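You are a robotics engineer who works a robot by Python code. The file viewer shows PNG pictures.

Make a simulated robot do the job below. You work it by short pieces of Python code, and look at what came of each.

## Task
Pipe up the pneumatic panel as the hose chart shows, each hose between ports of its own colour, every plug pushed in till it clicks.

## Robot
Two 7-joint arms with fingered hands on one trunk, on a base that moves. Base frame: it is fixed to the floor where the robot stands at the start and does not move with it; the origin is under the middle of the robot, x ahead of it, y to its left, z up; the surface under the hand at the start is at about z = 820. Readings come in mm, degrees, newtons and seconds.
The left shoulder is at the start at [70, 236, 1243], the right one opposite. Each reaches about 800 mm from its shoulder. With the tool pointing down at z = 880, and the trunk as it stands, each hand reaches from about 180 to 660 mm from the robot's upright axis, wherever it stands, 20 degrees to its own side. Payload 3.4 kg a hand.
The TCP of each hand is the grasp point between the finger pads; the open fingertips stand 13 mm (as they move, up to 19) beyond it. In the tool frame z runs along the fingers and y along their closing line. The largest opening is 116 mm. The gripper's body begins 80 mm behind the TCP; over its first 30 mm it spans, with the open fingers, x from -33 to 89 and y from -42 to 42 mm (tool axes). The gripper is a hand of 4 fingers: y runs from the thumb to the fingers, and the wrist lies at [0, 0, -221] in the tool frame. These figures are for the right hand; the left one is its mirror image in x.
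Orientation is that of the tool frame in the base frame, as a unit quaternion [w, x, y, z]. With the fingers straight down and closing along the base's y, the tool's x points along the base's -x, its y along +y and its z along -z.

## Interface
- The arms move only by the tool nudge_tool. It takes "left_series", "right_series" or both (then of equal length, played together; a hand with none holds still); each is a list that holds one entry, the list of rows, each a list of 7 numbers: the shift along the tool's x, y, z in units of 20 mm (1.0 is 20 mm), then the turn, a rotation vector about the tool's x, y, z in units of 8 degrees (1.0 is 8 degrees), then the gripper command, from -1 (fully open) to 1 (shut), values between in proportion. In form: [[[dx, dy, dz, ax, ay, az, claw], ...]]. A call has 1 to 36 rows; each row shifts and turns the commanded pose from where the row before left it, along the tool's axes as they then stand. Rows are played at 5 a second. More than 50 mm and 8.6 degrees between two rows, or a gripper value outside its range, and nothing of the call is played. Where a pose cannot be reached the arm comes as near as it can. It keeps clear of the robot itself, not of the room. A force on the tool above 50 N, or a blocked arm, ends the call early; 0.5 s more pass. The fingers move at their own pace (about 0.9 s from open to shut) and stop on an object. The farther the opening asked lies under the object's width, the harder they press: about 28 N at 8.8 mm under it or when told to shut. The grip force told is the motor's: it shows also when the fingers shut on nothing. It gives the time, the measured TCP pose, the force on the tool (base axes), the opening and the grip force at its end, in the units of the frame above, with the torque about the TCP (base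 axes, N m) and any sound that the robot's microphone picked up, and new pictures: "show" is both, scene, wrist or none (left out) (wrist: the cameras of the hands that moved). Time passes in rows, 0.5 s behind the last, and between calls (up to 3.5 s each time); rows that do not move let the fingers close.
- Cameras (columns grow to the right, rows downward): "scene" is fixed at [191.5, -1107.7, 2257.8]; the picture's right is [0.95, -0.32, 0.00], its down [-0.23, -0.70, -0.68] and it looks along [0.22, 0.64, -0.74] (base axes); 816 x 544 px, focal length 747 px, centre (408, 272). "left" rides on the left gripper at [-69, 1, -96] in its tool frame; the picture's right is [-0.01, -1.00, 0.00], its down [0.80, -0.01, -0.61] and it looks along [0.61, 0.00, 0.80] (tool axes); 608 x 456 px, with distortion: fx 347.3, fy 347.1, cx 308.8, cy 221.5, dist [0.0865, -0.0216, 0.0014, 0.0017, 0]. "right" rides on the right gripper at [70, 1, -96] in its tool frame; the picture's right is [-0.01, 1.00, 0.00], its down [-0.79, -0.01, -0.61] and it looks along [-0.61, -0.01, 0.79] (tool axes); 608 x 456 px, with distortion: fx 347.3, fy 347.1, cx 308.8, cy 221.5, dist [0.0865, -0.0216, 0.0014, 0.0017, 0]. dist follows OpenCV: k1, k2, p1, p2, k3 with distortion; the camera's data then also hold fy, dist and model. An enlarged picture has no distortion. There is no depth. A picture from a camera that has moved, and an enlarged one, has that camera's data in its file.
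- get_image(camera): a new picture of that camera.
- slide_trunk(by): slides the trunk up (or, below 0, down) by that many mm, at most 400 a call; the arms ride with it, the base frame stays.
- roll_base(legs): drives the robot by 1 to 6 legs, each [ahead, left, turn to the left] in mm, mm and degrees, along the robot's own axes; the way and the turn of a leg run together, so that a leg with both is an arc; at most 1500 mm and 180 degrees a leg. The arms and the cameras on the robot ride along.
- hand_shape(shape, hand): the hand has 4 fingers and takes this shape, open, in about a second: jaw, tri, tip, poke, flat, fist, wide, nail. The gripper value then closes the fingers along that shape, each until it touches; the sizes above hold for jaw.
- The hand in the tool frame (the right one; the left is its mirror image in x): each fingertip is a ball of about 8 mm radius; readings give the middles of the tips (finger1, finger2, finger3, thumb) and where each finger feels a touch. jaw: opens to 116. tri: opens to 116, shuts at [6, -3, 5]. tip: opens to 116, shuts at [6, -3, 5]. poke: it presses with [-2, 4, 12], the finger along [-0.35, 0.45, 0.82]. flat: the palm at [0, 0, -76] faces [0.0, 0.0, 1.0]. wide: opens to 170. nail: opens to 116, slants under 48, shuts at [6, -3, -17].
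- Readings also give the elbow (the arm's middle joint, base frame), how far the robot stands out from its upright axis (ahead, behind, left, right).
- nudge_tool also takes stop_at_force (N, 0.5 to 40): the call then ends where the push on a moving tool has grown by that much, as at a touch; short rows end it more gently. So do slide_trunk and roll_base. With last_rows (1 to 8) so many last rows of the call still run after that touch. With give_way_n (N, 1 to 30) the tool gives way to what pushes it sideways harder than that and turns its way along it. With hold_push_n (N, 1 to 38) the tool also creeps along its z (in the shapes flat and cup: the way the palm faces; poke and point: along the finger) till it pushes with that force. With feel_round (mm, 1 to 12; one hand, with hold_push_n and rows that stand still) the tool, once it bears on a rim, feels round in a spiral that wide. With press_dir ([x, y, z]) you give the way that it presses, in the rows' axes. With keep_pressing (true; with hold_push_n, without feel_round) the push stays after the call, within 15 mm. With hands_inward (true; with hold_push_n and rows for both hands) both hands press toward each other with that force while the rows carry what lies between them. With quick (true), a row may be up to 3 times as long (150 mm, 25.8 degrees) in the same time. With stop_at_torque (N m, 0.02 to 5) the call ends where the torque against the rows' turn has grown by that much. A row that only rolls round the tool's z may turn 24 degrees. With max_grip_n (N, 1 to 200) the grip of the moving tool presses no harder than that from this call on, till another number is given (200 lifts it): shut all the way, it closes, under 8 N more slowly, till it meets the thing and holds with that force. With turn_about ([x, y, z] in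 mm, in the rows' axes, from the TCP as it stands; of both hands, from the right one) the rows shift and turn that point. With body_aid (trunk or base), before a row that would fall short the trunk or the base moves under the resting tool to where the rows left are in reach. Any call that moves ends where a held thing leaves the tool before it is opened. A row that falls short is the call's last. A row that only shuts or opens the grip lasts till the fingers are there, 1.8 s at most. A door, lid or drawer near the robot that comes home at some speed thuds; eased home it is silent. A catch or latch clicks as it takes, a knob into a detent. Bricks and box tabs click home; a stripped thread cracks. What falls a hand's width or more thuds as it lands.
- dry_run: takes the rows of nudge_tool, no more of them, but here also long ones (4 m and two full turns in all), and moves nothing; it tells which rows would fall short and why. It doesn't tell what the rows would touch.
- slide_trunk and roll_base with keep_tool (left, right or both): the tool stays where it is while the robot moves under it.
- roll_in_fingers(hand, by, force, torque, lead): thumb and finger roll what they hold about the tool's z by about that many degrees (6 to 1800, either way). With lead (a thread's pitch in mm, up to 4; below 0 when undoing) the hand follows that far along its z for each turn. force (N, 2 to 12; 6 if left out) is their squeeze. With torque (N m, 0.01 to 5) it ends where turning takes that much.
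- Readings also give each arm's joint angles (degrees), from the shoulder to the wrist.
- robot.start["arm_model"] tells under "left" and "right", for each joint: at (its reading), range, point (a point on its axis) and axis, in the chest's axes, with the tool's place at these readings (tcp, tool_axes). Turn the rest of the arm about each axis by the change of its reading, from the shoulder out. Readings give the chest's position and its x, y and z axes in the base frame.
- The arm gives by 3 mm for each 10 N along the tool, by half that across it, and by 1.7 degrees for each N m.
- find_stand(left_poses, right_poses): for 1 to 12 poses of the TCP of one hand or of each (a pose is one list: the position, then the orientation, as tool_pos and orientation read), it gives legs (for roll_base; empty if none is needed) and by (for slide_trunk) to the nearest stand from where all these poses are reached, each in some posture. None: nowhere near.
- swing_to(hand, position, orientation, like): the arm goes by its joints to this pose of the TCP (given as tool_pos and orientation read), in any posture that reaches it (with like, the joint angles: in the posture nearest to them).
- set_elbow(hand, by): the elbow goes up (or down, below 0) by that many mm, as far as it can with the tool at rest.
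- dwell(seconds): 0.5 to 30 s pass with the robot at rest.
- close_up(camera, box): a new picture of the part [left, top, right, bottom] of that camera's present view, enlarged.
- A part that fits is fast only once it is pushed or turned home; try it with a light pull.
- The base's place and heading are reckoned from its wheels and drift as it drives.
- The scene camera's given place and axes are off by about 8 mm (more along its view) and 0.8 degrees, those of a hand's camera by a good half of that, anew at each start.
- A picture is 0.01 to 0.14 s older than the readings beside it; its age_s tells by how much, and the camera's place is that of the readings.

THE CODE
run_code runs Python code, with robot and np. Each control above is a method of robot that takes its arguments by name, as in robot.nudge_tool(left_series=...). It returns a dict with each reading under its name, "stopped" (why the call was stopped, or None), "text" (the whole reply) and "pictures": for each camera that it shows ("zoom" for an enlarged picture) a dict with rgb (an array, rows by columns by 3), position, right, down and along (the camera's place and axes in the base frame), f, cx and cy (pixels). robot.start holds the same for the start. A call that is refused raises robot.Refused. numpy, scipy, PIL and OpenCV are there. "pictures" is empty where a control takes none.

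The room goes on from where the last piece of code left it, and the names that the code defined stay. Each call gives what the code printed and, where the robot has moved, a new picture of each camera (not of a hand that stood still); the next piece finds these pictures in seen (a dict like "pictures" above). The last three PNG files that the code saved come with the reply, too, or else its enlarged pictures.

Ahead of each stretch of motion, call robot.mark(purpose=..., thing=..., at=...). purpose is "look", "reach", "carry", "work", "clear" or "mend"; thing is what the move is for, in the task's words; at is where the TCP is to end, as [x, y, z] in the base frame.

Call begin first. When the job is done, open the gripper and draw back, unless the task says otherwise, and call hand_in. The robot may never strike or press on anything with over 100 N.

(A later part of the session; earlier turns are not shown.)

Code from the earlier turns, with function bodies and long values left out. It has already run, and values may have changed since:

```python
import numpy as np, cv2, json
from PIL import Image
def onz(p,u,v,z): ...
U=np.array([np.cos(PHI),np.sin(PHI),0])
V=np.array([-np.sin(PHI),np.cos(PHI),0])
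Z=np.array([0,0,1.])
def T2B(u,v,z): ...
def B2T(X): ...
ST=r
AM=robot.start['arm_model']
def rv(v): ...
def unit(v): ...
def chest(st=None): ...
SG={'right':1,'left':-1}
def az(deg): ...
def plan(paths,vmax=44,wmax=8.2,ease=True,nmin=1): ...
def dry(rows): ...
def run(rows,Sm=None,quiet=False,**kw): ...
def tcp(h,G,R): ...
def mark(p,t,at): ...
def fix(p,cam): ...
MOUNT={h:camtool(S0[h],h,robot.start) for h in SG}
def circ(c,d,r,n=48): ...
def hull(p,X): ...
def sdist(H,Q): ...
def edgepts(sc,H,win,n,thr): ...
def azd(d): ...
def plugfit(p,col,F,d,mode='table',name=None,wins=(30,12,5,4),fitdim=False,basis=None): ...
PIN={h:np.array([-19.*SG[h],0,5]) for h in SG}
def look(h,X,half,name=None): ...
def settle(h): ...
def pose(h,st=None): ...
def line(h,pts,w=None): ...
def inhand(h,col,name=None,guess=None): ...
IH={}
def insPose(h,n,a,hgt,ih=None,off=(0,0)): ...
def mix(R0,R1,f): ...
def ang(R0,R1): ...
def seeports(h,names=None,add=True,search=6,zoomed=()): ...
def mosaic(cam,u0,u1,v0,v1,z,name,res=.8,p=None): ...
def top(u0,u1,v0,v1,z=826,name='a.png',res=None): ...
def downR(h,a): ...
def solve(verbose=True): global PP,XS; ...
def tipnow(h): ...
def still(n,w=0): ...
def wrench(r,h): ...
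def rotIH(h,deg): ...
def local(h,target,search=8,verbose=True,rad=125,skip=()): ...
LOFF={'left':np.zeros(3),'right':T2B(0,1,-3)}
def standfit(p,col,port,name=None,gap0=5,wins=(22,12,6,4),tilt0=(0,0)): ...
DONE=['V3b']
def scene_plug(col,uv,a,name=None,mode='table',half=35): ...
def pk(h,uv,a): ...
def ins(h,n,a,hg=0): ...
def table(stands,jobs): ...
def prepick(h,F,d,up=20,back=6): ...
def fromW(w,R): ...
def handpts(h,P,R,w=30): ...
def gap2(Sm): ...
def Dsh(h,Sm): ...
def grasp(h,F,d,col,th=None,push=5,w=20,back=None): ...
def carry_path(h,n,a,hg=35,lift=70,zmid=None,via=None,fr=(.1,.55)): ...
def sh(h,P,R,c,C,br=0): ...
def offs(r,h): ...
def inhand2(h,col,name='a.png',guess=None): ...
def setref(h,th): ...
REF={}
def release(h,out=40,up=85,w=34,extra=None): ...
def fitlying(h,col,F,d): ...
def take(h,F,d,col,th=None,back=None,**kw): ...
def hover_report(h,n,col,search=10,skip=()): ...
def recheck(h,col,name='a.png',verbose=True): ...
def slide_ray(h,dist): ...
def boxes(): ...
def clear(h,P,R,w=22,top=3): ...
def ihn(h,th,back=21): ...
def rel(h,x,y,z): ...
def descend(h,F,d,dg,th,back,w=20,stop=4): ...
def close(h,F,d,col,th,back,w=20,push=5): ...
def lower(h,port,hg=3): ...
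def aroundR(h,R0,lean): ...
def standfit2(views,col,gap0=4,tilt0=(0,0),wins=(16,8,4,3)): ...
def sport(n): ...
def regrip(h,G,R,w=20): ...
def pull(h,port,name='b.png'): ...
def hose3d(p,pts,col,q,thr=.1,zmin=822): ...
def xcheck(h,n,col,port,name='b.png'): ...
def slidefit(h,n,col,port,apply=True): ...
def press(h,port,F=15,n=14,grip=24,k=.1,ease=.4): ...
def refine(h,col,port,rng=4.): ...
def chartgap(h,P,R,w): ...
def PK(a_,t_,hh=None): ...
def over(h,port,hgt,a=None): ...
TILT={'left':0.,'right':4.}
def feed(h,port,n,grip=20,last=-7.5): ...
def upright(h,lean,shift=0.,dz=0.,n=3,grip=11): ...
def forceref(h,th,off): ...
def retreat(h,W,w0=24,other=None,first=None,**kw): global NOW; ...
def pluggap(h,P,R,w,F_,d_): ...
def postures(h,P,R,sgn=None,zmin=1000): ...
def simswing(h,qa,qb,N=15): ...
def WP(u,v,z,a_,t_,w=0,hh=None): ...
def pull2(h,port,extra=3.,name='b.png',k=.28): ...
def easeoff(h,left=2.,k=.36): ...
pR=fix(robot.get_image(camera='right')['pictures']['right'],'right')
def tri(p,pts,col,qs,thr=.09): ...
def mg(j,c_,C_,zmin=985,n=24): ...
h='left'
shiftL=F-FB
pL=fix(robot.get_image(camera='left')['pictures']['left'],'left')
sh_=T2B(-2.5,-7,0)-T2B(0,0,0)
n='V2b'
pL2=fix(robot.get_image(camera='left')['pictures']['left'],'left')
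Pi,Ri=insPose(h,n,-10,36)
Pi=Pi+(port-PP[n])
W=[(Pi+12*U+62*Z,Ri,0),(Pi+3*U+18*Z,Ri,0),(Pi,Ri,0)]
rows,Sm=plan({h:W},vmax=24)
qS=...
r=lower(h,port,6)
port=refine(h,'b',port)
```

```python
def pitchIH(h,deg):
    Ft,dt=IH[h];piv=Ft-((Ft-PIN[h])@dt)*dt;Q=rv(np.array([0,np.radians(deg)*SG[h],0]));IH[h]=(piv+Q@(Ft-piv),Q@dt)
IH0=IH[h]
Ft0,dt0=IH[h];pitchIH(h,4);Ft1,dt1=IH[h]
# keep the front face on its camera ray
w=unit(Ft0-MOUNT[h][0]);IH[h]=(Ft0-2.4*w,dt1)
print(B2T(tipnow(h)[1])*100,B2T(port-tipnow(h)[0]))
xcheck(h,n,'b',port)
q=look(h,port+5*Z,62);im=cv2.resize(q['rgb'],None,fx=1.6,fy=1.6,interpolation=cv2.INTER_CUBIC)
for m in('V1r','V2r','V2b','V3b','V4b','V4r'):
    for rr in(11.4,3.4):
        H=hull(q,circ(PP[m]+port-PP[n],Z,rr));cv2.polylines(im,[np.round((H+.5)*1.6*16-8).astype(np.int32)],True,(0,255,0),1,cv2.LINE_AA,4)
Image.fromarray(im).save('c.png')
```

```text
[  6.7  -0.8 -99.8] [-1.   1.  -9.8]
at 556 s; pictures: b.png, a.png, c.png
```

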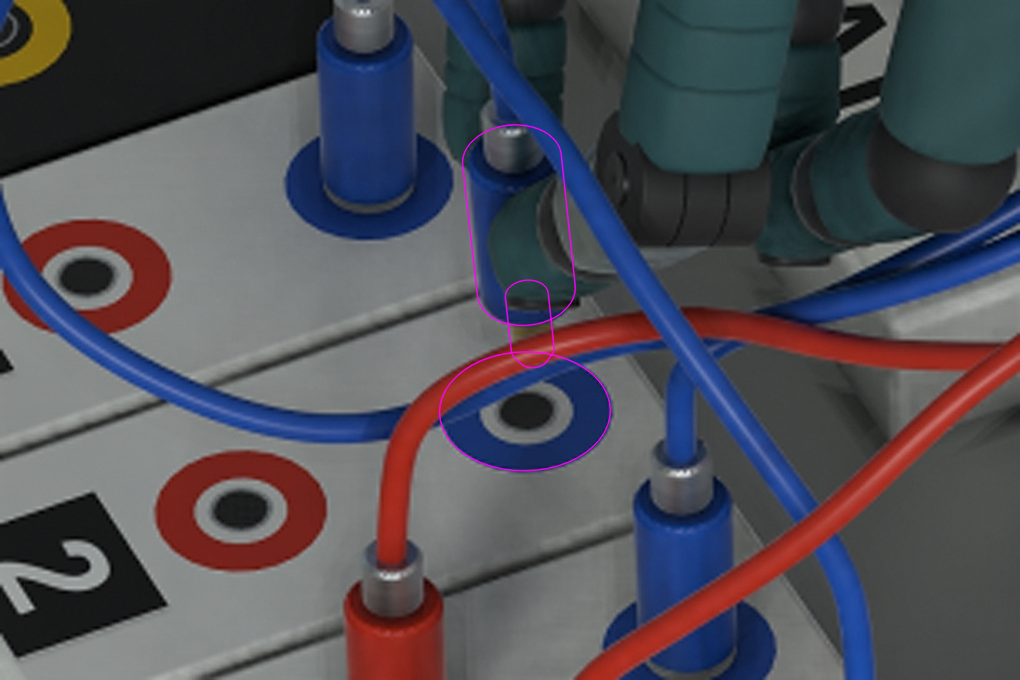

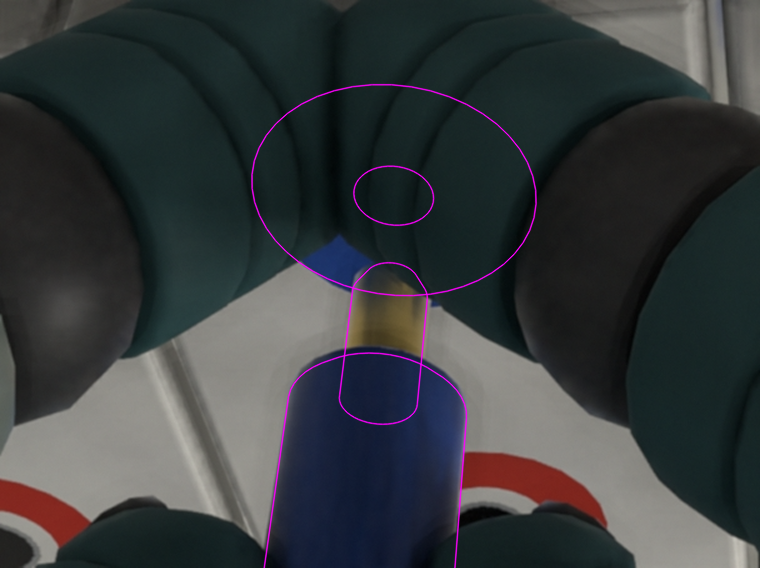

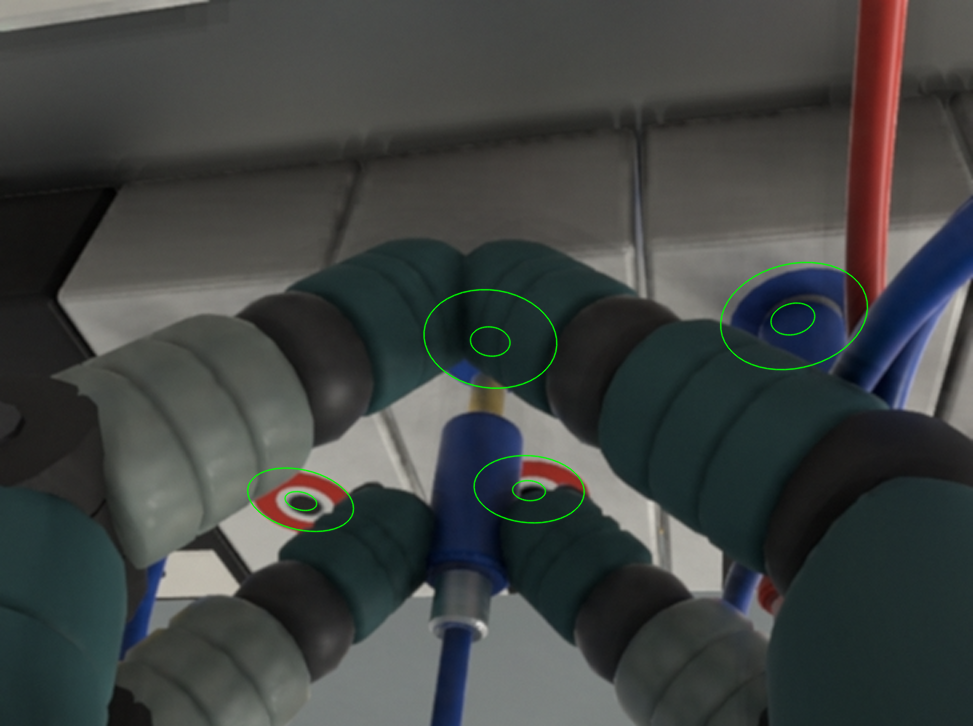

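```python
port=port-1.0*V-1.1*U;slide_ray(h,.9);print(B2T(port-tipnow(h)[0]))
r,e=feed(h,port,n,grip=20,last=-7.5)
q=look('scene',PP[n]+10*Z,26,'b.png');print('lean',np.degrees(np.arccos(-pose(h)[1][2,2])))
```

```text
[-1.5 -0.2 -9.1]
t 558.0 stopped: stopped in row 8 (left hand): the force on the tool changed by as much as was asked; the commanded pose now lies on the row's line, as far along as the tool got
  left T [662.9 171.9 891.3] F [-0.4, 0.3, 2.1] M [0.01, 0.06, -0.02] w 0.0 g 19.5 q [63.8, 21.7, -95.8, 82.4, 83.5, -81.7, 159.7]
  * left_touch : [None, [19.0, 8.0, 4.7], [19.1, -5.4, 5.6], None]
  * left joints allow a turn about the tool's z of : [330.0, -10.0]
  * stopped in row 8 (left hand) : the force on the tool changed by as much as was asked; the commanded pose now lies on the row's line, as far along as the tool got
  touch offset -0.1 -> axis offset -0.1 (toward camera +), z 5.2, sep 11.1
  tip - port [ 2.6  0.1 -6.4]
lean 18.817789317213858
at 558 s; pictures: scene, left, a.png, b.png
```

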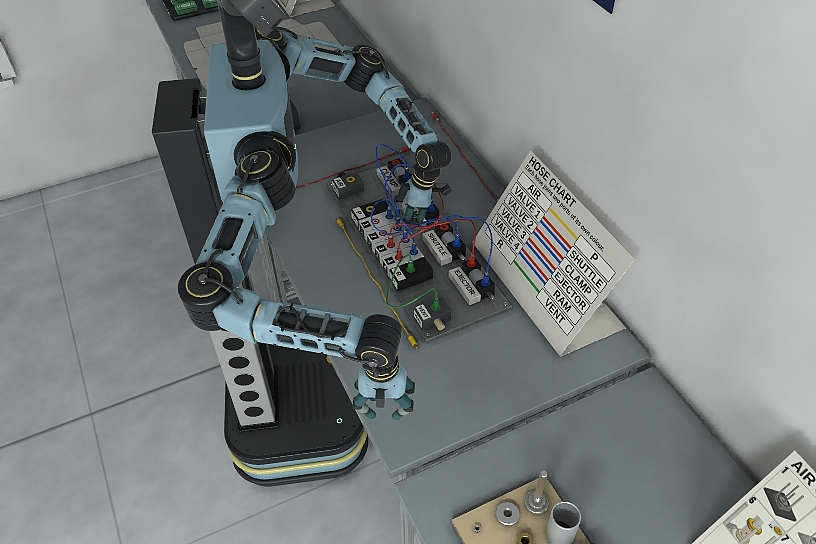

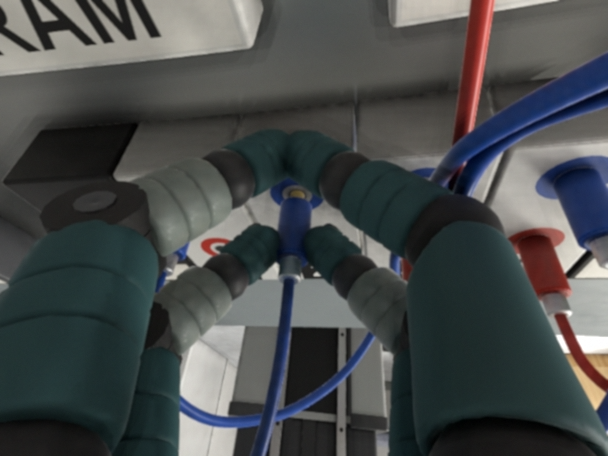

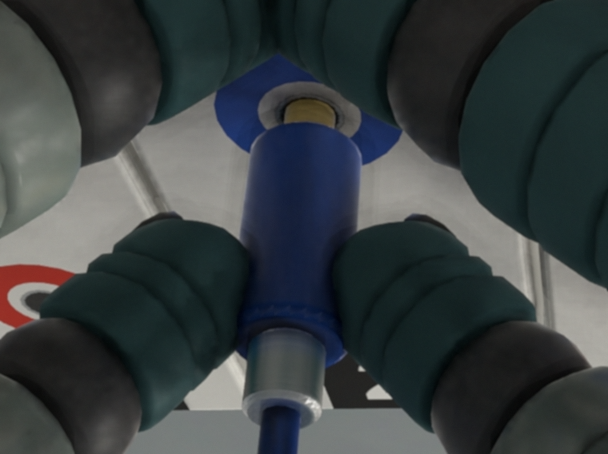

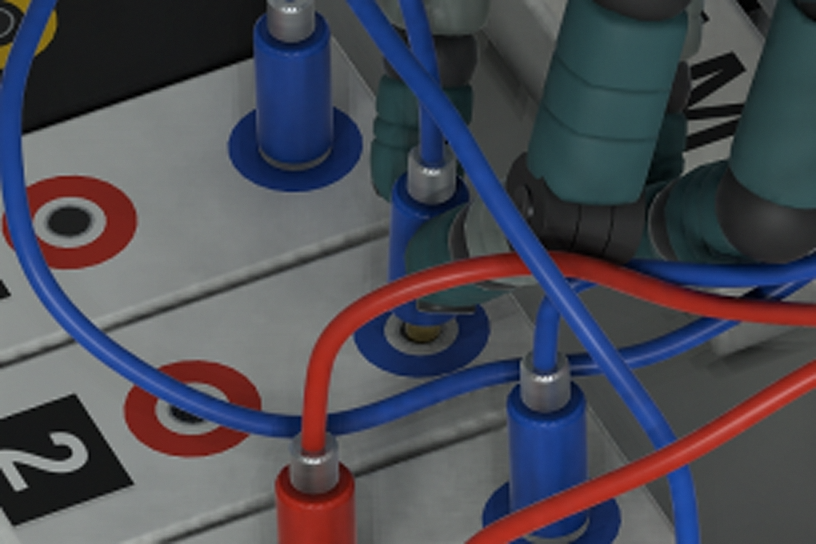

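```python
r=press(h,port,F=19,grip=28,k=0,n=12);print(r.get('heard'))
```

```text
t 560.8 stopped: None
  left T [662.4 172.  885.5] F [-1.1, 2.6, 16.0] M [-0.08, 0.34, -0.02] w 0.4 g 28.3 q [63.0, 21.3, -95.6, 80.9, 83.5, -81.2, 158.6]
  * left_mean force : [-0.24, 1.6, 14.2]
  * left_touch : [None, [19.6, 8.5, 5.3], [19.8, -4.9, 5.4], None]
  * right_mean force : [-0.1, -0.05, -0.04]
  * left joints allow a turn about the tool's z of : [330.0, -10.0]
  touch offset -0.7 -> axis offset -1.9 (toward camera +), z 5.3, sep 10.6
  tip - port [  0.9  -0.6 -11. ]
None
at 561 s; pictures: scene, left, a.png
```

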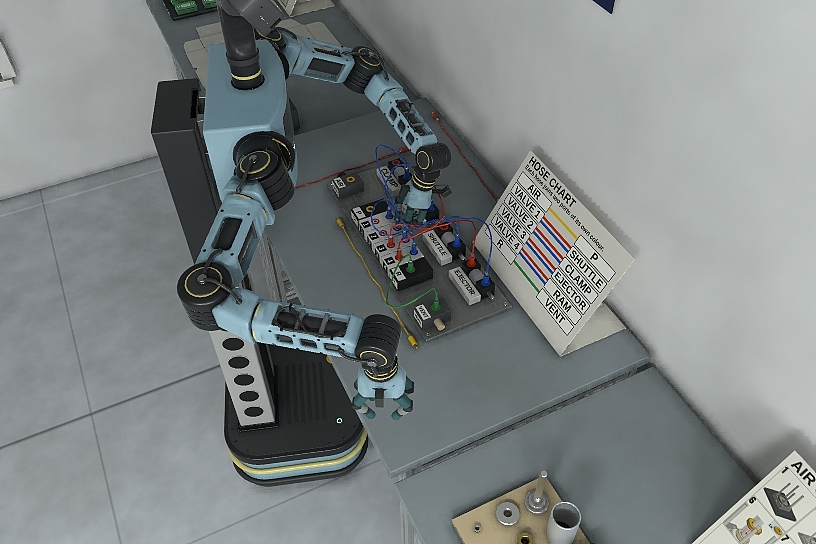

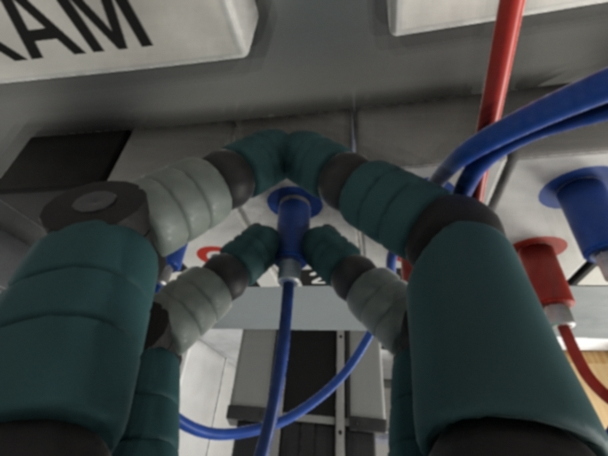

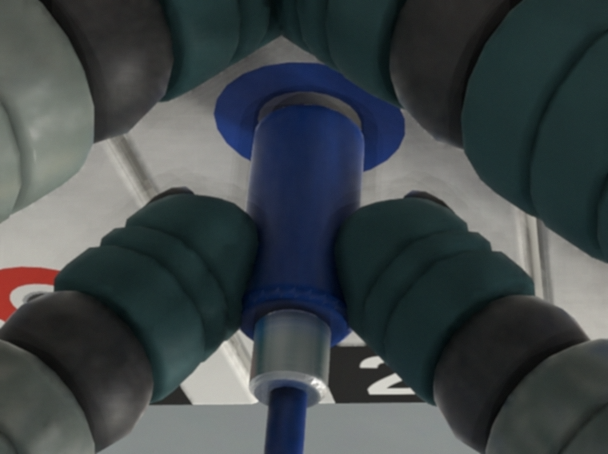

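```python
r=press(h,port,F=23,grip=30,k=0,n=8);print(r.get('heard'))
```

```text
t 562.6 stopped: None
  left T [661.7 172.5 881.9] F [1.1, 1.6, 21.8] M [-0.11, 0.45, 0.05] w 0.5 g 27.9 q [62.6, 21.3, -95.6, 80.5, 83.4, -80.9, 158.2]
  * left_mean force : [0.69, 1.44, 20.04]
  * left_touch : [None, [18.6, 7.8, 5.2], [19.3, -4.8, 4.6], None]
  * right_mean force : [0.26, 0.05, 0.06]
  * left joints allow a turn about the tool's z of : [330.0, -10.0]
  * heard : snap
  touch offset 0.0 -> axis offset 0.1 (toward camera +), z 4.9, sep 10.6
  tip - port [ -0.7  -0.5 -12.9]
snap
at 563 s; pictures: scene, a.png
```

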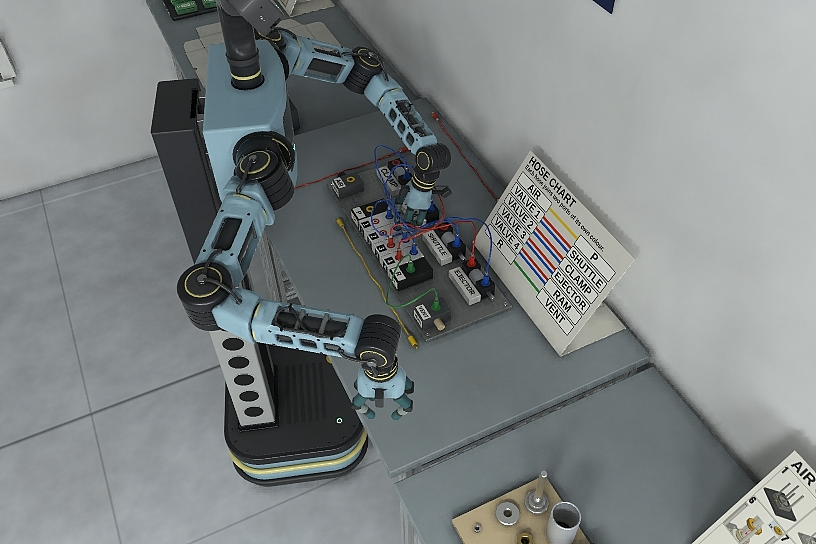

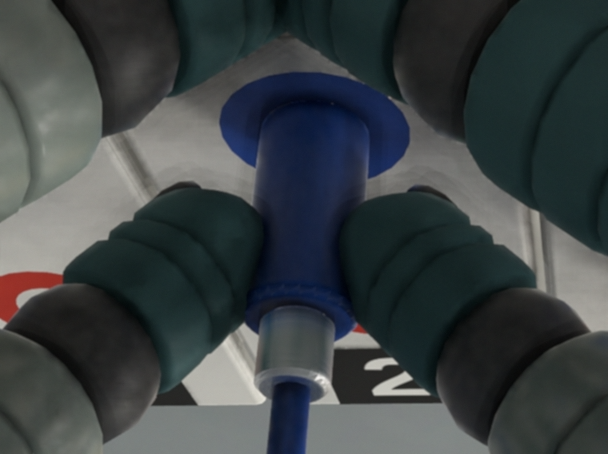

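```python
r=easeoff(h,left=1.);r=pull(h,port)
qS=look('scene',T2B(690,190,950),130,'a.png')
```

```text
eased [-2.3, -0.1, 7.4]
  pull: [-1.55, -0.2, -3.02] [-1.4, -0.2, -4.9] None tip - port [  2.2   0.3 -11.5]
at 565 s; pictures: scene, b.png, a.png
```

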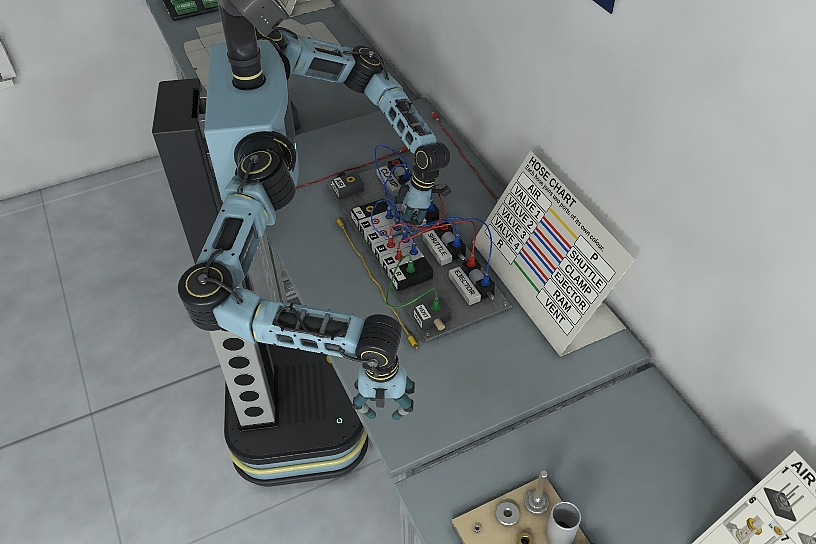

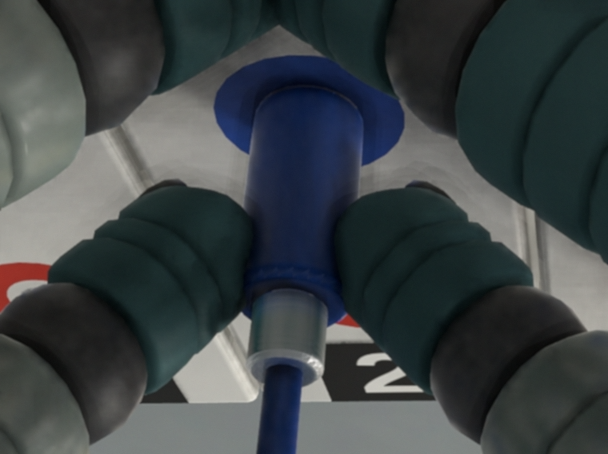

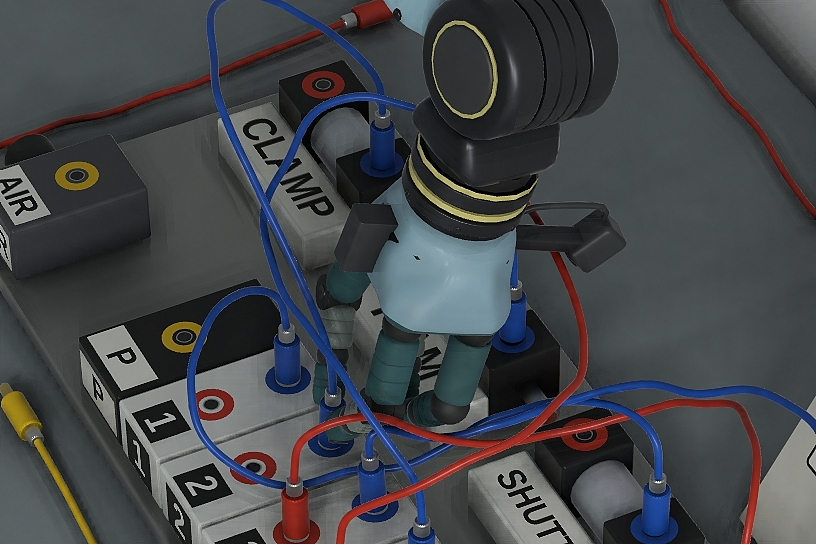

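```python
DONE.append('V2b');c,C=chest()
FR,dR=scene_plug('r',(835,522),0,None,half=28)
F=FR+shiftL;d=dR;dg=az(-3);Rp=PK(-3,75);Pp=tcp(h,F-20*d-8*dg+30*Z,Rp)
print(clear(h,tcp(h,F-20*d+2*Z,Rp)-sh_,Rp,20,3))
W=[WP(690,178,1020,-12,-16,26),WP(745,230,1105,-20,-10,26),WP(840,400,1075,-35,5,26),WP(845,500,935,-25,25,24),WP(830,515,880,-8,56,24),(Pp,Rp,23)]
P,R=pose(h);a=unit(R[:,0]*SG[h]*[1,1,0])
rows,Sm=retreat(h,W,w0=20,first=[(P+4*a+10*Z,R,22),(P+20*a+60*Z,R,24)],vmax=44,wmax=8.2)
print(Dsh(h,Sm));dry(rows)
```

```text
scene plug [839.6 520.9 826.5] az 2.1 dz 0.00 (57, 0)
[(-5, 'plate', 14), (17, 'CL', 15), (30, 'CLlabel', 17)]
left D 392 474 clear [(5, 'CL'), (6, 'CL')]
gap 567
[474, 470, 462, 452, 446, 441, 437, 432, 427, 426, 425, 420, 405, 399, 401, 407, 402, 395, 392, 393, 402, 417, 431, 440]
24 rows; every row is in reach
at 565 s; pictures: scene, 2561_zoom.png
```

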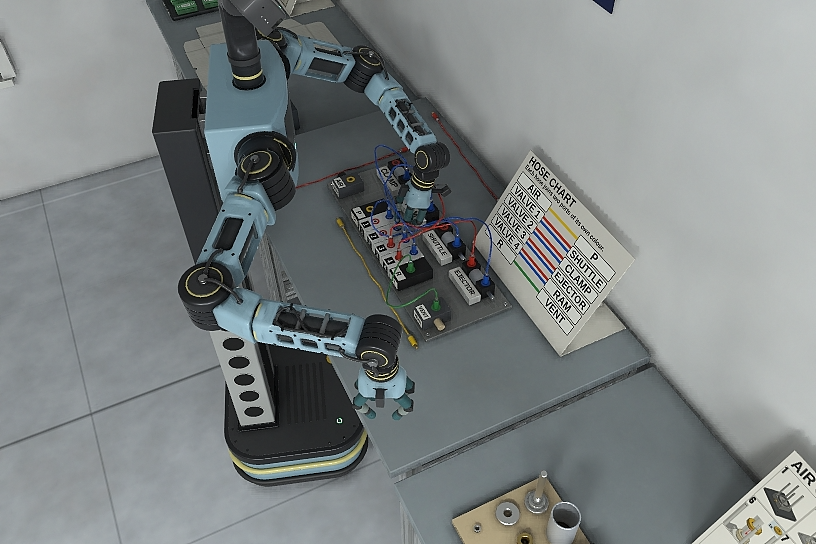

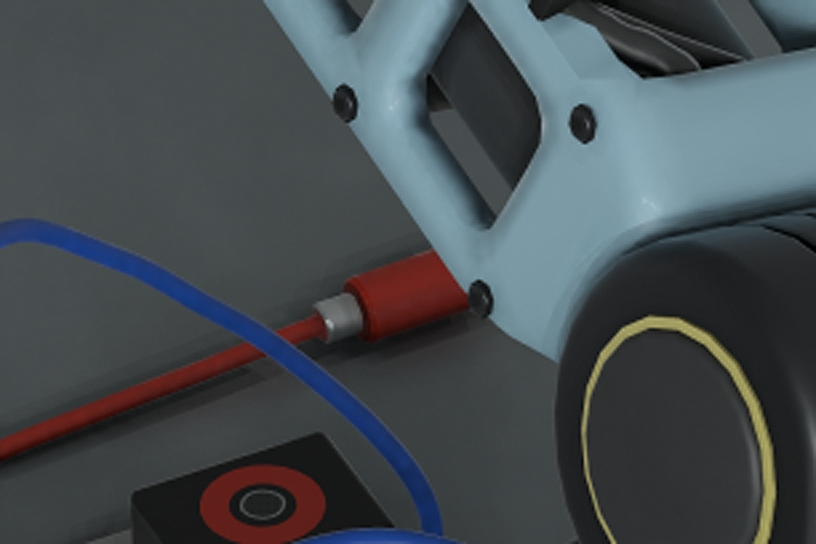

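```python
FR=T2B(847,521.2,826.5);dR=az(2)
for t_ in(75,73,71):
    print(t_,[(a_,clear(h,tcp(h,FR-20*dR+1.5*Z,PK(a_,t_)),PK(a_,t_),19,1)[0]) for a_ in(-3,-8,-12,-15)])
print([b for b in boxes() if b[0]=='plate'])
q=top(700,900,420,600,name='a.png')
```

```text
75 [(-3, (-3, 'plate', 15)), (-8, (-3, 'plate', 15)), (-12, (-3, 'plate', 15)), (-15, (-2, 'plate', 15))]
73 [(-3, (-1, 'plate', 15)), (-8, (-1, 'plate', 15)), (-12, (-1, 'plate', 15)), (-15, (-1, 'plate', 15))]
71 [(-3, (0, 'plate', 15)), (-8, (0, 'plate', 15)), (-12, (0, 'plate', 14)), (-15, (0, 'plate', 15))]
[('plate', np.float64(550.2745638757937), np.float64(788.6536228298447), np.float64(-159.78569022911623), np.float64(483.1389154785999), np.float64(827.9069535627665))]
at 565 s; pictures: a.png
```

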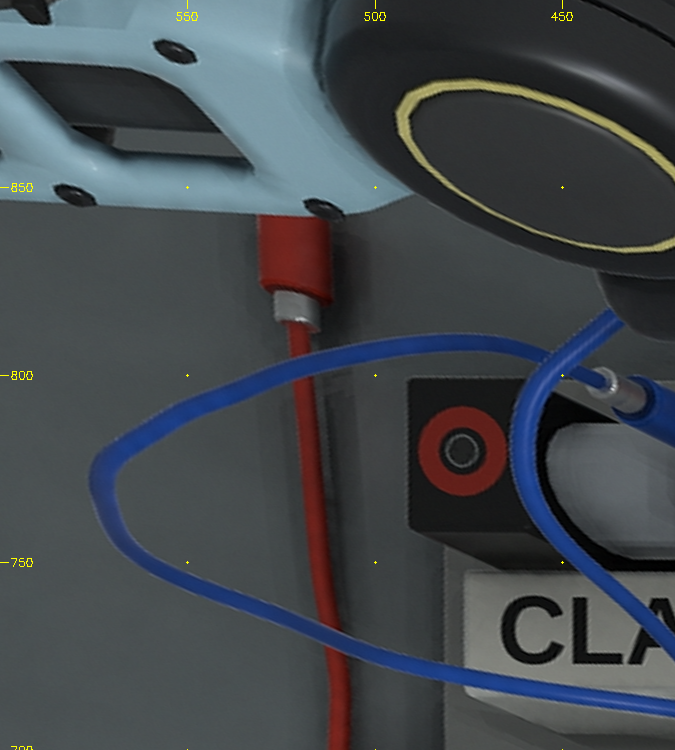

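```python
res=[]
for t_ in(74,72.5,71):
  for a_ in(-12,-4,2,6,9,12):
    for ro in(0,2,4):
        R=rv(az(a_)*np.radians(-ro))@PK(a_,t_);T0=tcp(h,FR-20*dR+1.5*Z,R);X,rad=handpts(h,T0,R,19);tb=(X[:,2]-rad-820)
        cl=clear(h,T0,R,19,3);res.append((cl[0][0],t_,a_,ro,cl,round(float(np.sort(tb[rad>9.5])[0]),1)))
res.sort(key=lambda x:-x[0])
for x in res[:16]:print(x)
qq=look('scene',T2B(745,470,826),30,'a.png')
print(B2T(onz(qq,400,300,828)))
```

```text
(7, 71, 12, 4, [(7, 'plate', 16), (11, 'CLlabel', 43), (13, 'airknob', 52)], 2.2)
(6, 72.5, 12, 4, [(6, 'plate', 16), (7, 'airknob', 52), (9, 'AIR', 52)], 1.7)
(6, 71, 9, 4, [(6, 'plate', 15), (15, 'CL', 16), (16, 'CLlabel', 43)], 2.2)
(6, 71, 12, 2, [(6, 'plate', 16), (10, 'CLlabel', 43), (12, 'AIR', 52)], 3.4)
(5, 72.5, 9, 4, [(5, 'plate', 15), (11, 'airknob', 52), (14, 'CLlabel', 43)], 1.7)
(5, 71, 6, 4, [(5, 'plate', 15), (17, 'CL', 16), (21, 'CLlabel', 42)], 2.2)
(5, 71, 9, 2, [(5, 'plate', 15), (14, 'CLlabel', 43), (15, 'CL', 16)], 3.4)
(4, 74, 9, 4, [(4, 'plate', 15), (6, 'airknob', 52), (13, 'AIR', 52)], 1.2)
(4, 72.5, 6, 4, [(4, 'plate', 15), (17, 'CL', 16), (17, 'airknob', 52)], 1.7)
(4, 72.5, 9, 2, [(4, 'plate', 15), (10, 'airknob', 52), (13, 'CLlabel', 43)], 2.9)
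(4, 72.5, 12, 2, [(4, 'plate', 16), (7, 'airknob', 52), (8, 'AIR', 52)], 2.9)
(4, 71, 2, 4, [(4, 'plate', 15), (19, 'CL', 15), (27, 'CLlabel', 42)], 2.2)
(4, 71, 12, 0, [(4, 'plate', 16), (8, 'CLlabel', 43), (11, 'AIR', 52)], 4.5)
(3, 74, 6, 4, [(3, 'plate', 15), (12, 'airknob', 52), (17, 'CL', 16)], 1.2)
(3, 74, 9, 2, [(3, 'plate', 15), (5, 'airknob', 52), (11, 'AIR', 52)], 2.4)
(3, 72.5, 2, 4, [(3, 'plate', 15), (19, 'CL', 15), (26, 'CLlabel', 42)], 1.7)
[738.4 462.2 828. ]
at 565 s; pictures: a.png
```

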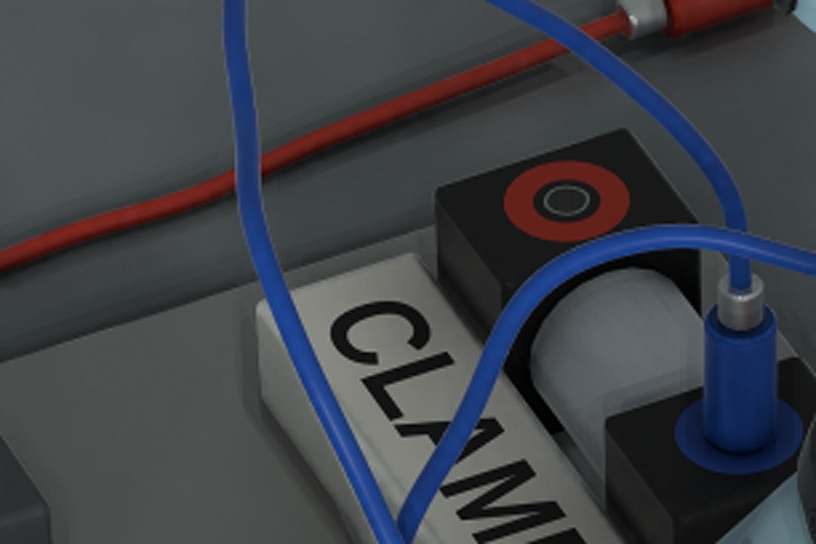

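```python
F=FR+shiftL;d=dR;dg=az(8);th=np.radians(72);Rp=rv(dg*np.radians(-3))@PK(8,72);Pp=tcp(h,F-20*d-4*dg+4*V+32*Z,Rp)
W=[WP(690,178,1020,-12,-16,26),WP(745,230,1105,-20,-10,26),WP(845,410,1075,-30,5,26),WP(850,520,945,-15,25,24),WP(835,528,888,0,54,24),(Pp,Rp,22)]
rows,Sm=retreat(h,W,w0=20,first=[(P+4*a+10*Z,R,22),(P+20*a+60*Z,R,24)],vmax=44,wmax=8.2)
print([clear(h,p-sh_,r,24,1)[0][:2] for p,r in zip(*Sm[h][:2])][-8:])
if dry(rows):
    mark('reach','far plug of the left red hose',Pp)
    r=run(rows,Sm);print(B2T(np.array(ST['left_elbow'])))
    F,d=fitlying(h,'r',F,d);qS=look('scene',T2B(660,260,950),150,'b.png')
```

```text
left D 347 474 clear [(-11, 'plugV3b'), (-11, 'plugV3b')]
gap 466
[(105, 'CL'), (90, 'CL'), (75, 'CL'), (61, 'CL'), (47, 'CL'), (32, 'CL'), (22, 'CL'), (17, 'CL')]
too many rows 44
at 565 s; pictures: none, as the robot has not moved
```

```python
P,R=pose(h);a=unit(R[:,0]*SG[h]*[1,1,0])
rows,Sm=retreat(h,W,w0=20,first=[(P+4*a+10*Z,R,22),(P+20*a+60*Z,R,24)],vmax=44,wmax=8.2)
cl=[clear(h,p-sh_,r,24,1)[0][:2] for p,r in zip(*Sm[h][:2])];print(cl)
if dry(rows) and min(x[0] for x in cl[3:])>12:
    mark('reach','far plug of the left red hose',Pp)
    r=run(rows,Sm);print(B2T(np.array(ST['left_elbow'])))
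    F,d=fitlying(h,'r',F,d);qS=look('scene',T2B(660,260,950),150,'b.png')
```

```text
left D 385 474 clear [(8, 'CL'), (13, 'CL')]
gap 567
[(-6, 'plugV3b'), (3, 'plugV2b'), (38, 'plugV2b'), (70, 'plugRAMb'), (105, 'plugRAMb'), (142, 'plugRAMb'), (158, 'wall'), (139, 'wall'), (120, 'wall'), (102, 'wall'), (87, 'wall'), (80, 'wall'), (84, 'wall'), (90, 'wall'), (96, 'wall'), (105, 'wall'), (104, 'CL'), (89, 'CL'), (74, 'CL'), (60, 'CL'), (47, 'CL'), (32, 'CL'), (22, 'CL'), (17, 'CL')]
24 rows; every row is in reach
t 573.4 stopped: None
  left T [820.2 515.9 878.7] F [0.4, -0.4, 0.2] M [0.01, 0.0, 0.02] w 22.2 g 0.1 q [-25.3, -4.3, 23.8, 97.3, -19.9, -0.4, 119.3]
  * left joints allow a turn about the tool's z of : [360.0, -160.0]
  err left [-0.3 -0.8  2.8] 0.7
[ 331.6  453.3 1063.1]
  table [845.  516.7 824.9] 1.6 (65, 35)
  free5 [842.3 516.6 828.9] 1.3 pitch -0.6 (100, 34)
  free  [842.7 516.6 828.5] 1.3 (101, 35)
at 573 s; pictures: scene, left, a.png, b.png
```

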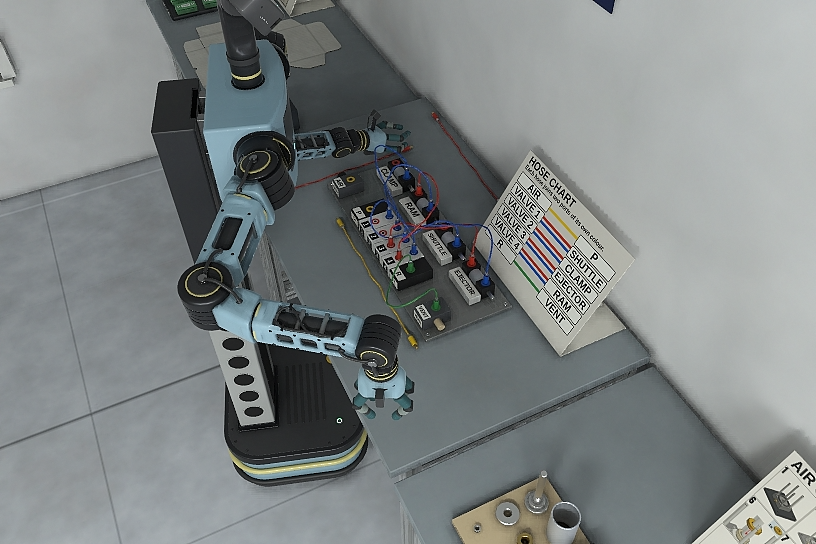

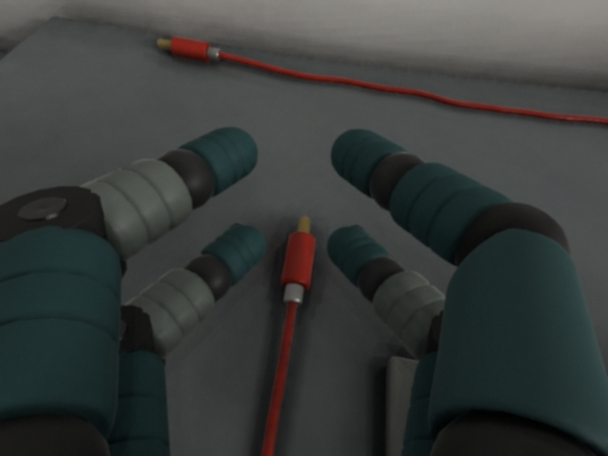

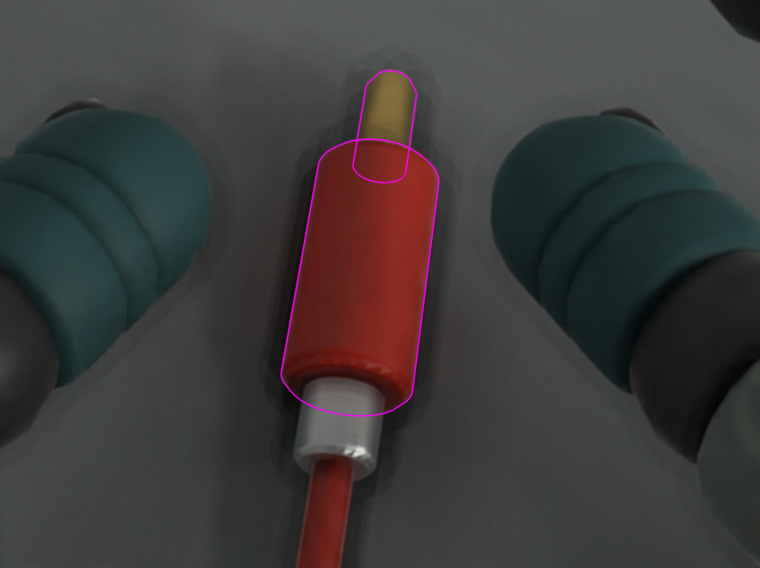

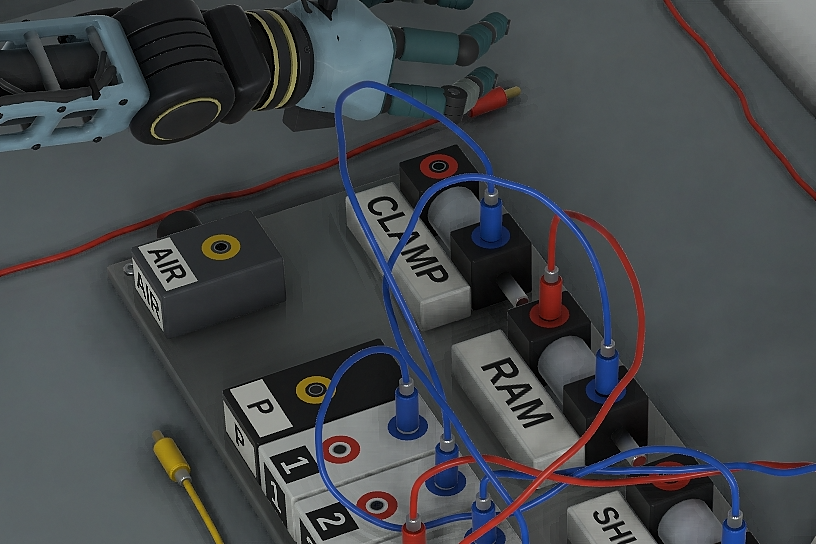

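```python
p=fix(seen['left'],'left');cor=onz(p,393,357,828);print('corner',B2T(cor),B2T(F))
F[2]=826.5;d=unit(d*[1,1,0]);G=F-20*d+2.2*Z;T0=tcp(h,G,Rp)
sh2=(cor-T2B(788.7,483.1,828))*[1,1,0];print(clear(h,T0-sh2,Rp,19,4))
rows,Sm=line(h,[(T0+20*Z-2*dg+2*V,Rp,22),(T0+11*Z-dg+V,Rp,21),(T0+5*Z,Rp,20),(T0+1.5*Z,Rp,19),(T0,Rp,19)])
mark('reach','far plug of the left red hose',T0)
r=run(rows,stop_at_force=4)
P,R=pose(h);print('pinch err',B2T(P+R@PIN[h]-G))
F2,d2=fitlying(h,'r',F,d)
```

```text
corner [794.  472.4 828. ] [843.4 516.6 827.4]
[(2, 'plate', 15), (18, 'airknob', 52), (20, 'CL', 15), (22, 'CLlabel', 43)]
t 575.3 stopped: None
  left T [825.1 514.8 849.3] F [0.3, -0.2, 0.2] M [0.0, 0.01, -0.02] w 18.3 g 0.1 q [-20.8, -4.9, 25.8, 88.0, -19.9, 5.5, 117.7]
  * left joints allow a turn about the tool's z of : [100.0, -130.0]
pinch err [ 1.  -1.2 -0.2]
  table [843.3 515.  826.5] 1.8 (80, 30)
  free5 [843.9 515.  825.8] 1.6 pitch 0.5 (79, 31)
  free  [843.5 515.  826.3] 1.7 (77, 32)
at 575 s; pictures: scene, left, a.png
```

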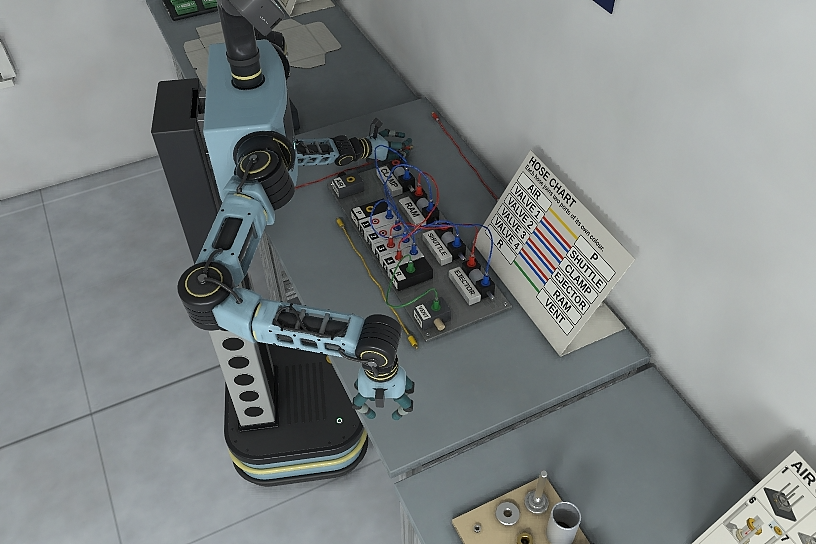

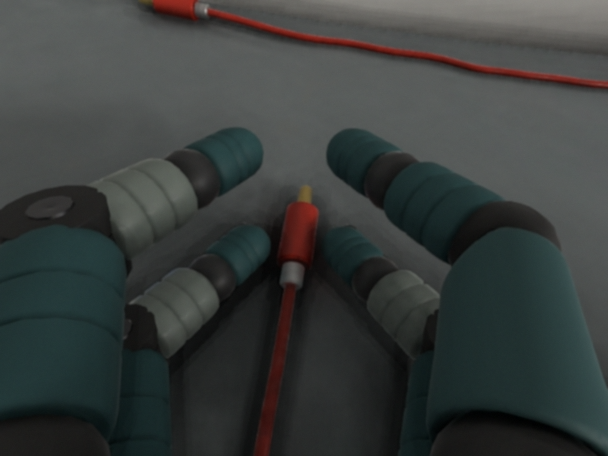

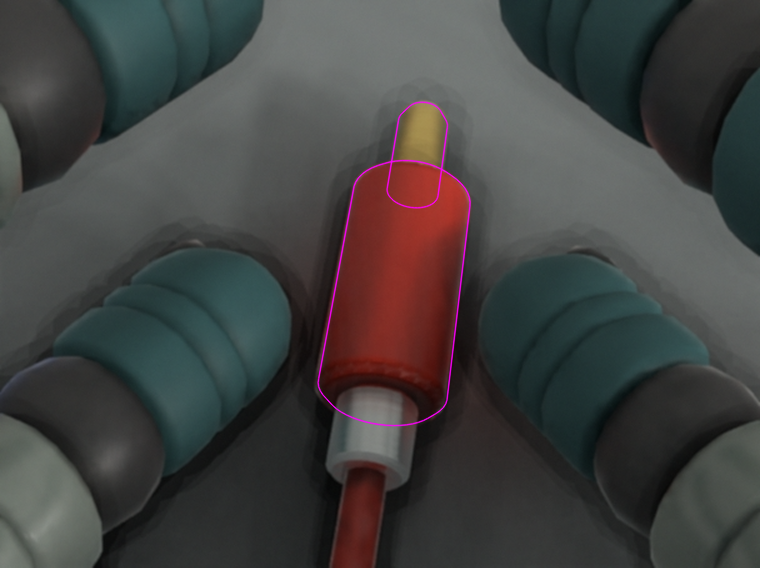

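```python
r=close(h,T2B(843.4,515,826.3),d2,'r',th,19.8,w=19)
```

```text
t 577.5 stopped: None
  left T [825.3 516.  846.9] F [-0.3, 1.2, 4.8] M [0.09, -0.01, 0.04] w 0.0 g 11.6 q [-20.4, -5.0, 26.1, 87.3, -20.0, 6.1, 117.3]
  * left_mean force : [-0.23, 0.94, 4.3]
  * left_touch : [None, [20.1, 10.0, 6.6], [19.0, -5.0, 5.8], None]
  * right_mean force : [0.11, 0.1, 0.12]
  * left joints allow a turn about the tool's z of : [110.0, -130.0]
  touch offset -0.6 -> axis offset -1.4 (toward camera +), z 6.2, sep 12.6
  pinch [824.9 517.1 827.2] behind by lying fit 18.4, above axis 0.9 [[-18.6, 7.7, 3.5], [19.0, 14.3, 4.7], [18.6, -10.9, 5.0], [-18.5, -3.9, 3.7]]
in hand F [13.5 -0.8 23. ] theta 78.1 yaw -4.8 pinch behind 18.7 off-axis [ 1.6 -0.8  0.3] (57, 23)
  ref [13.9 -0.8 23.5] theta 75.0 offset 0.1 behind 19.2
at 578 s; pictures: scene, left, a.png
```

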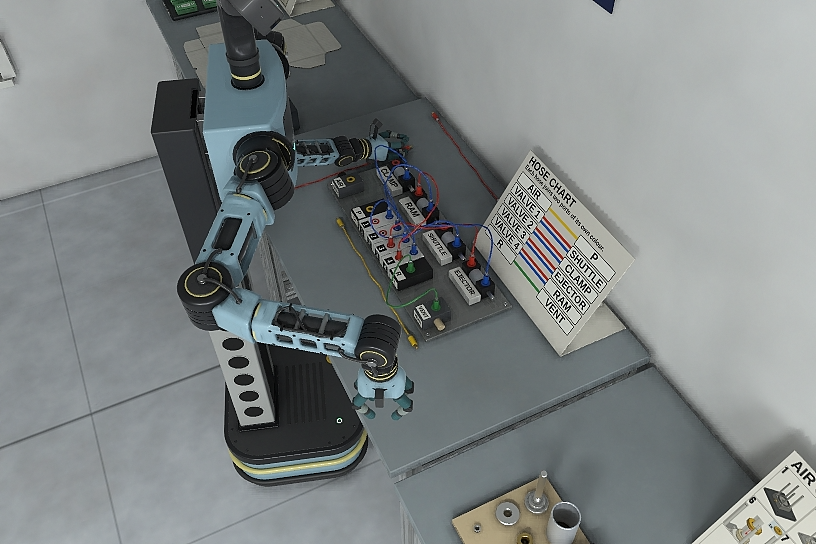

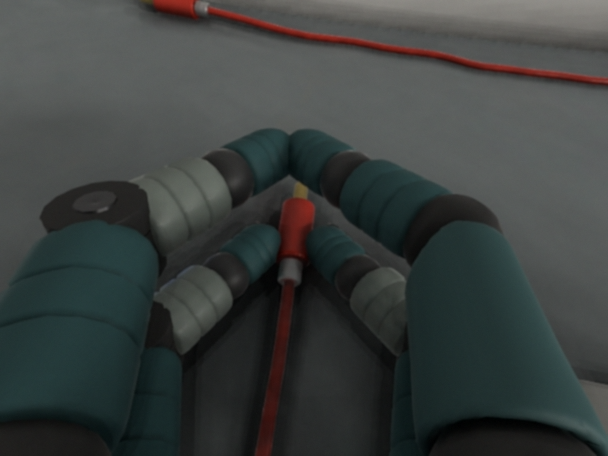

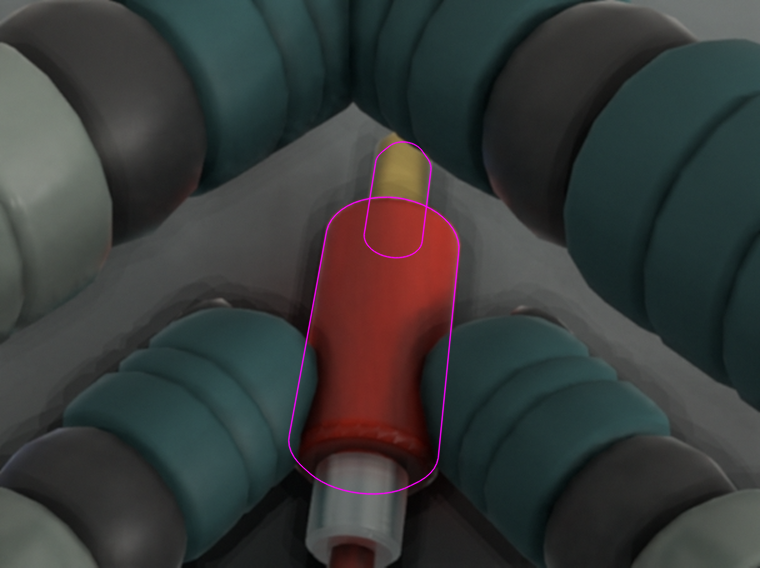

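```python
forceref(h,th,-1.0);refit_flat(h,'r');REF[h]=IH[h];print(IH[h],np.degrees(np.arcsin(IH[h][1][1])),(IH[h][0]-PIN[h])@IH[h][1])
n='V1r';c,C=chest();print('shoulder',B2T(c+C@np.array(AM[h]['point'][1])))
LOFF[h]=T2B(-2,-3,-2)-T2B(0,0,0)
TILT[h]=0
Ft,dt=IH[h];ih=(Ft,unit([dt[0],dt[1]*.6,dt[2]]))
for a_ in(-150,-165,-180):
    Pi,Ri=insPose(h,n,a_,38,ih);print(a_,Dsh(h,{h:([Pi],[Ri])}),mg((h,Pi,Ri),c,C,975,48),mg((h,Pi-45*Z,Ri),c,C,975,48))
Pi,Ri=insPose(h,n,-165,38,ih);Pi=Pi+LOFF[h];P0,R0=pose(h);NOW={k:pose(k) for k in SG}
W=[(P0+14*Z+2*V,R0,0),WP(812,530,890,-4,64),WP(770,545,950,-40,48),WP(670,525,975,-95,38),WP(570,440,985,-145,30),WP(560,320,975,-162,10),WP(590,262,948,-165,-10),(Pi,Ri,0)]
rows,Sm=plan({h:W},vmax=38,wmax=7.8)
print(Dsh(h,Sm));print([clear(h,p,r,10,1)[0][:2] for p,r in zip(*Sm[h][:2])]);dry(rows)
```

```text
ref [14.  -0.8 23.7] behind 19.3
  recheck: pitch 0.0 lateral 0.2 yaw -0.6 axial 0.6 67 25
(array([13.8, -0.8, 24.2]), array([-0.3, -0.1,  0.9])) -5.366265333906889 19.884936403437397
shoulder [ 419.4  428.9 1326. ]
-150 [306] 16 22
-165 [288] 11 18
-180 [271] 8 15
[461, 442, 411, 390, 380, 374, 373, 375, 380, 385, 389, 390, 390, 387, 384, 379, 370, 356, 339, 321, 302, 285, 270, 242, 227, 225, 230, 245, 266, 281, 290]
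[(2, 'plate'), (18, 'CL'), (31, 'CL'), (49, 'CL'), (67, 'CL'), (84, 'CL'), (97, 'CL'), (106, 'CL'), (112, 'CL'), (117, 'CL'), (120, 'CL'), (124, 'CL'), (128, 'CL'), (130, 'CL'), (131, 'CL'), (128, 'AIR'), (125, 'airknob'), (120, 'AIR'), (115, 'AIR'), (112, 'AIR'), (109, 'AIR'), (108, 'AIR'), (109, 'AIR'), (108, 'AIR'), (106, 'AIR'), (101, 'valves'), (94, 'valves'), (76, 'plugV1b'), (53, 'plugV1b'), (44, 'plugV1b'), (40, 'plugV1b')]
30 rows; left hand would fall short: row 24, 25, 26, 27 (row 24: joint 4 at its end (1 is at the shoulder); short by 30.0 mm and 6.0 degrees; another posture of the arm reaches the last pose; with body_aid the robot looks for a place from which the rows are in reach)
at 578 s; pictures: scene, a.png
```

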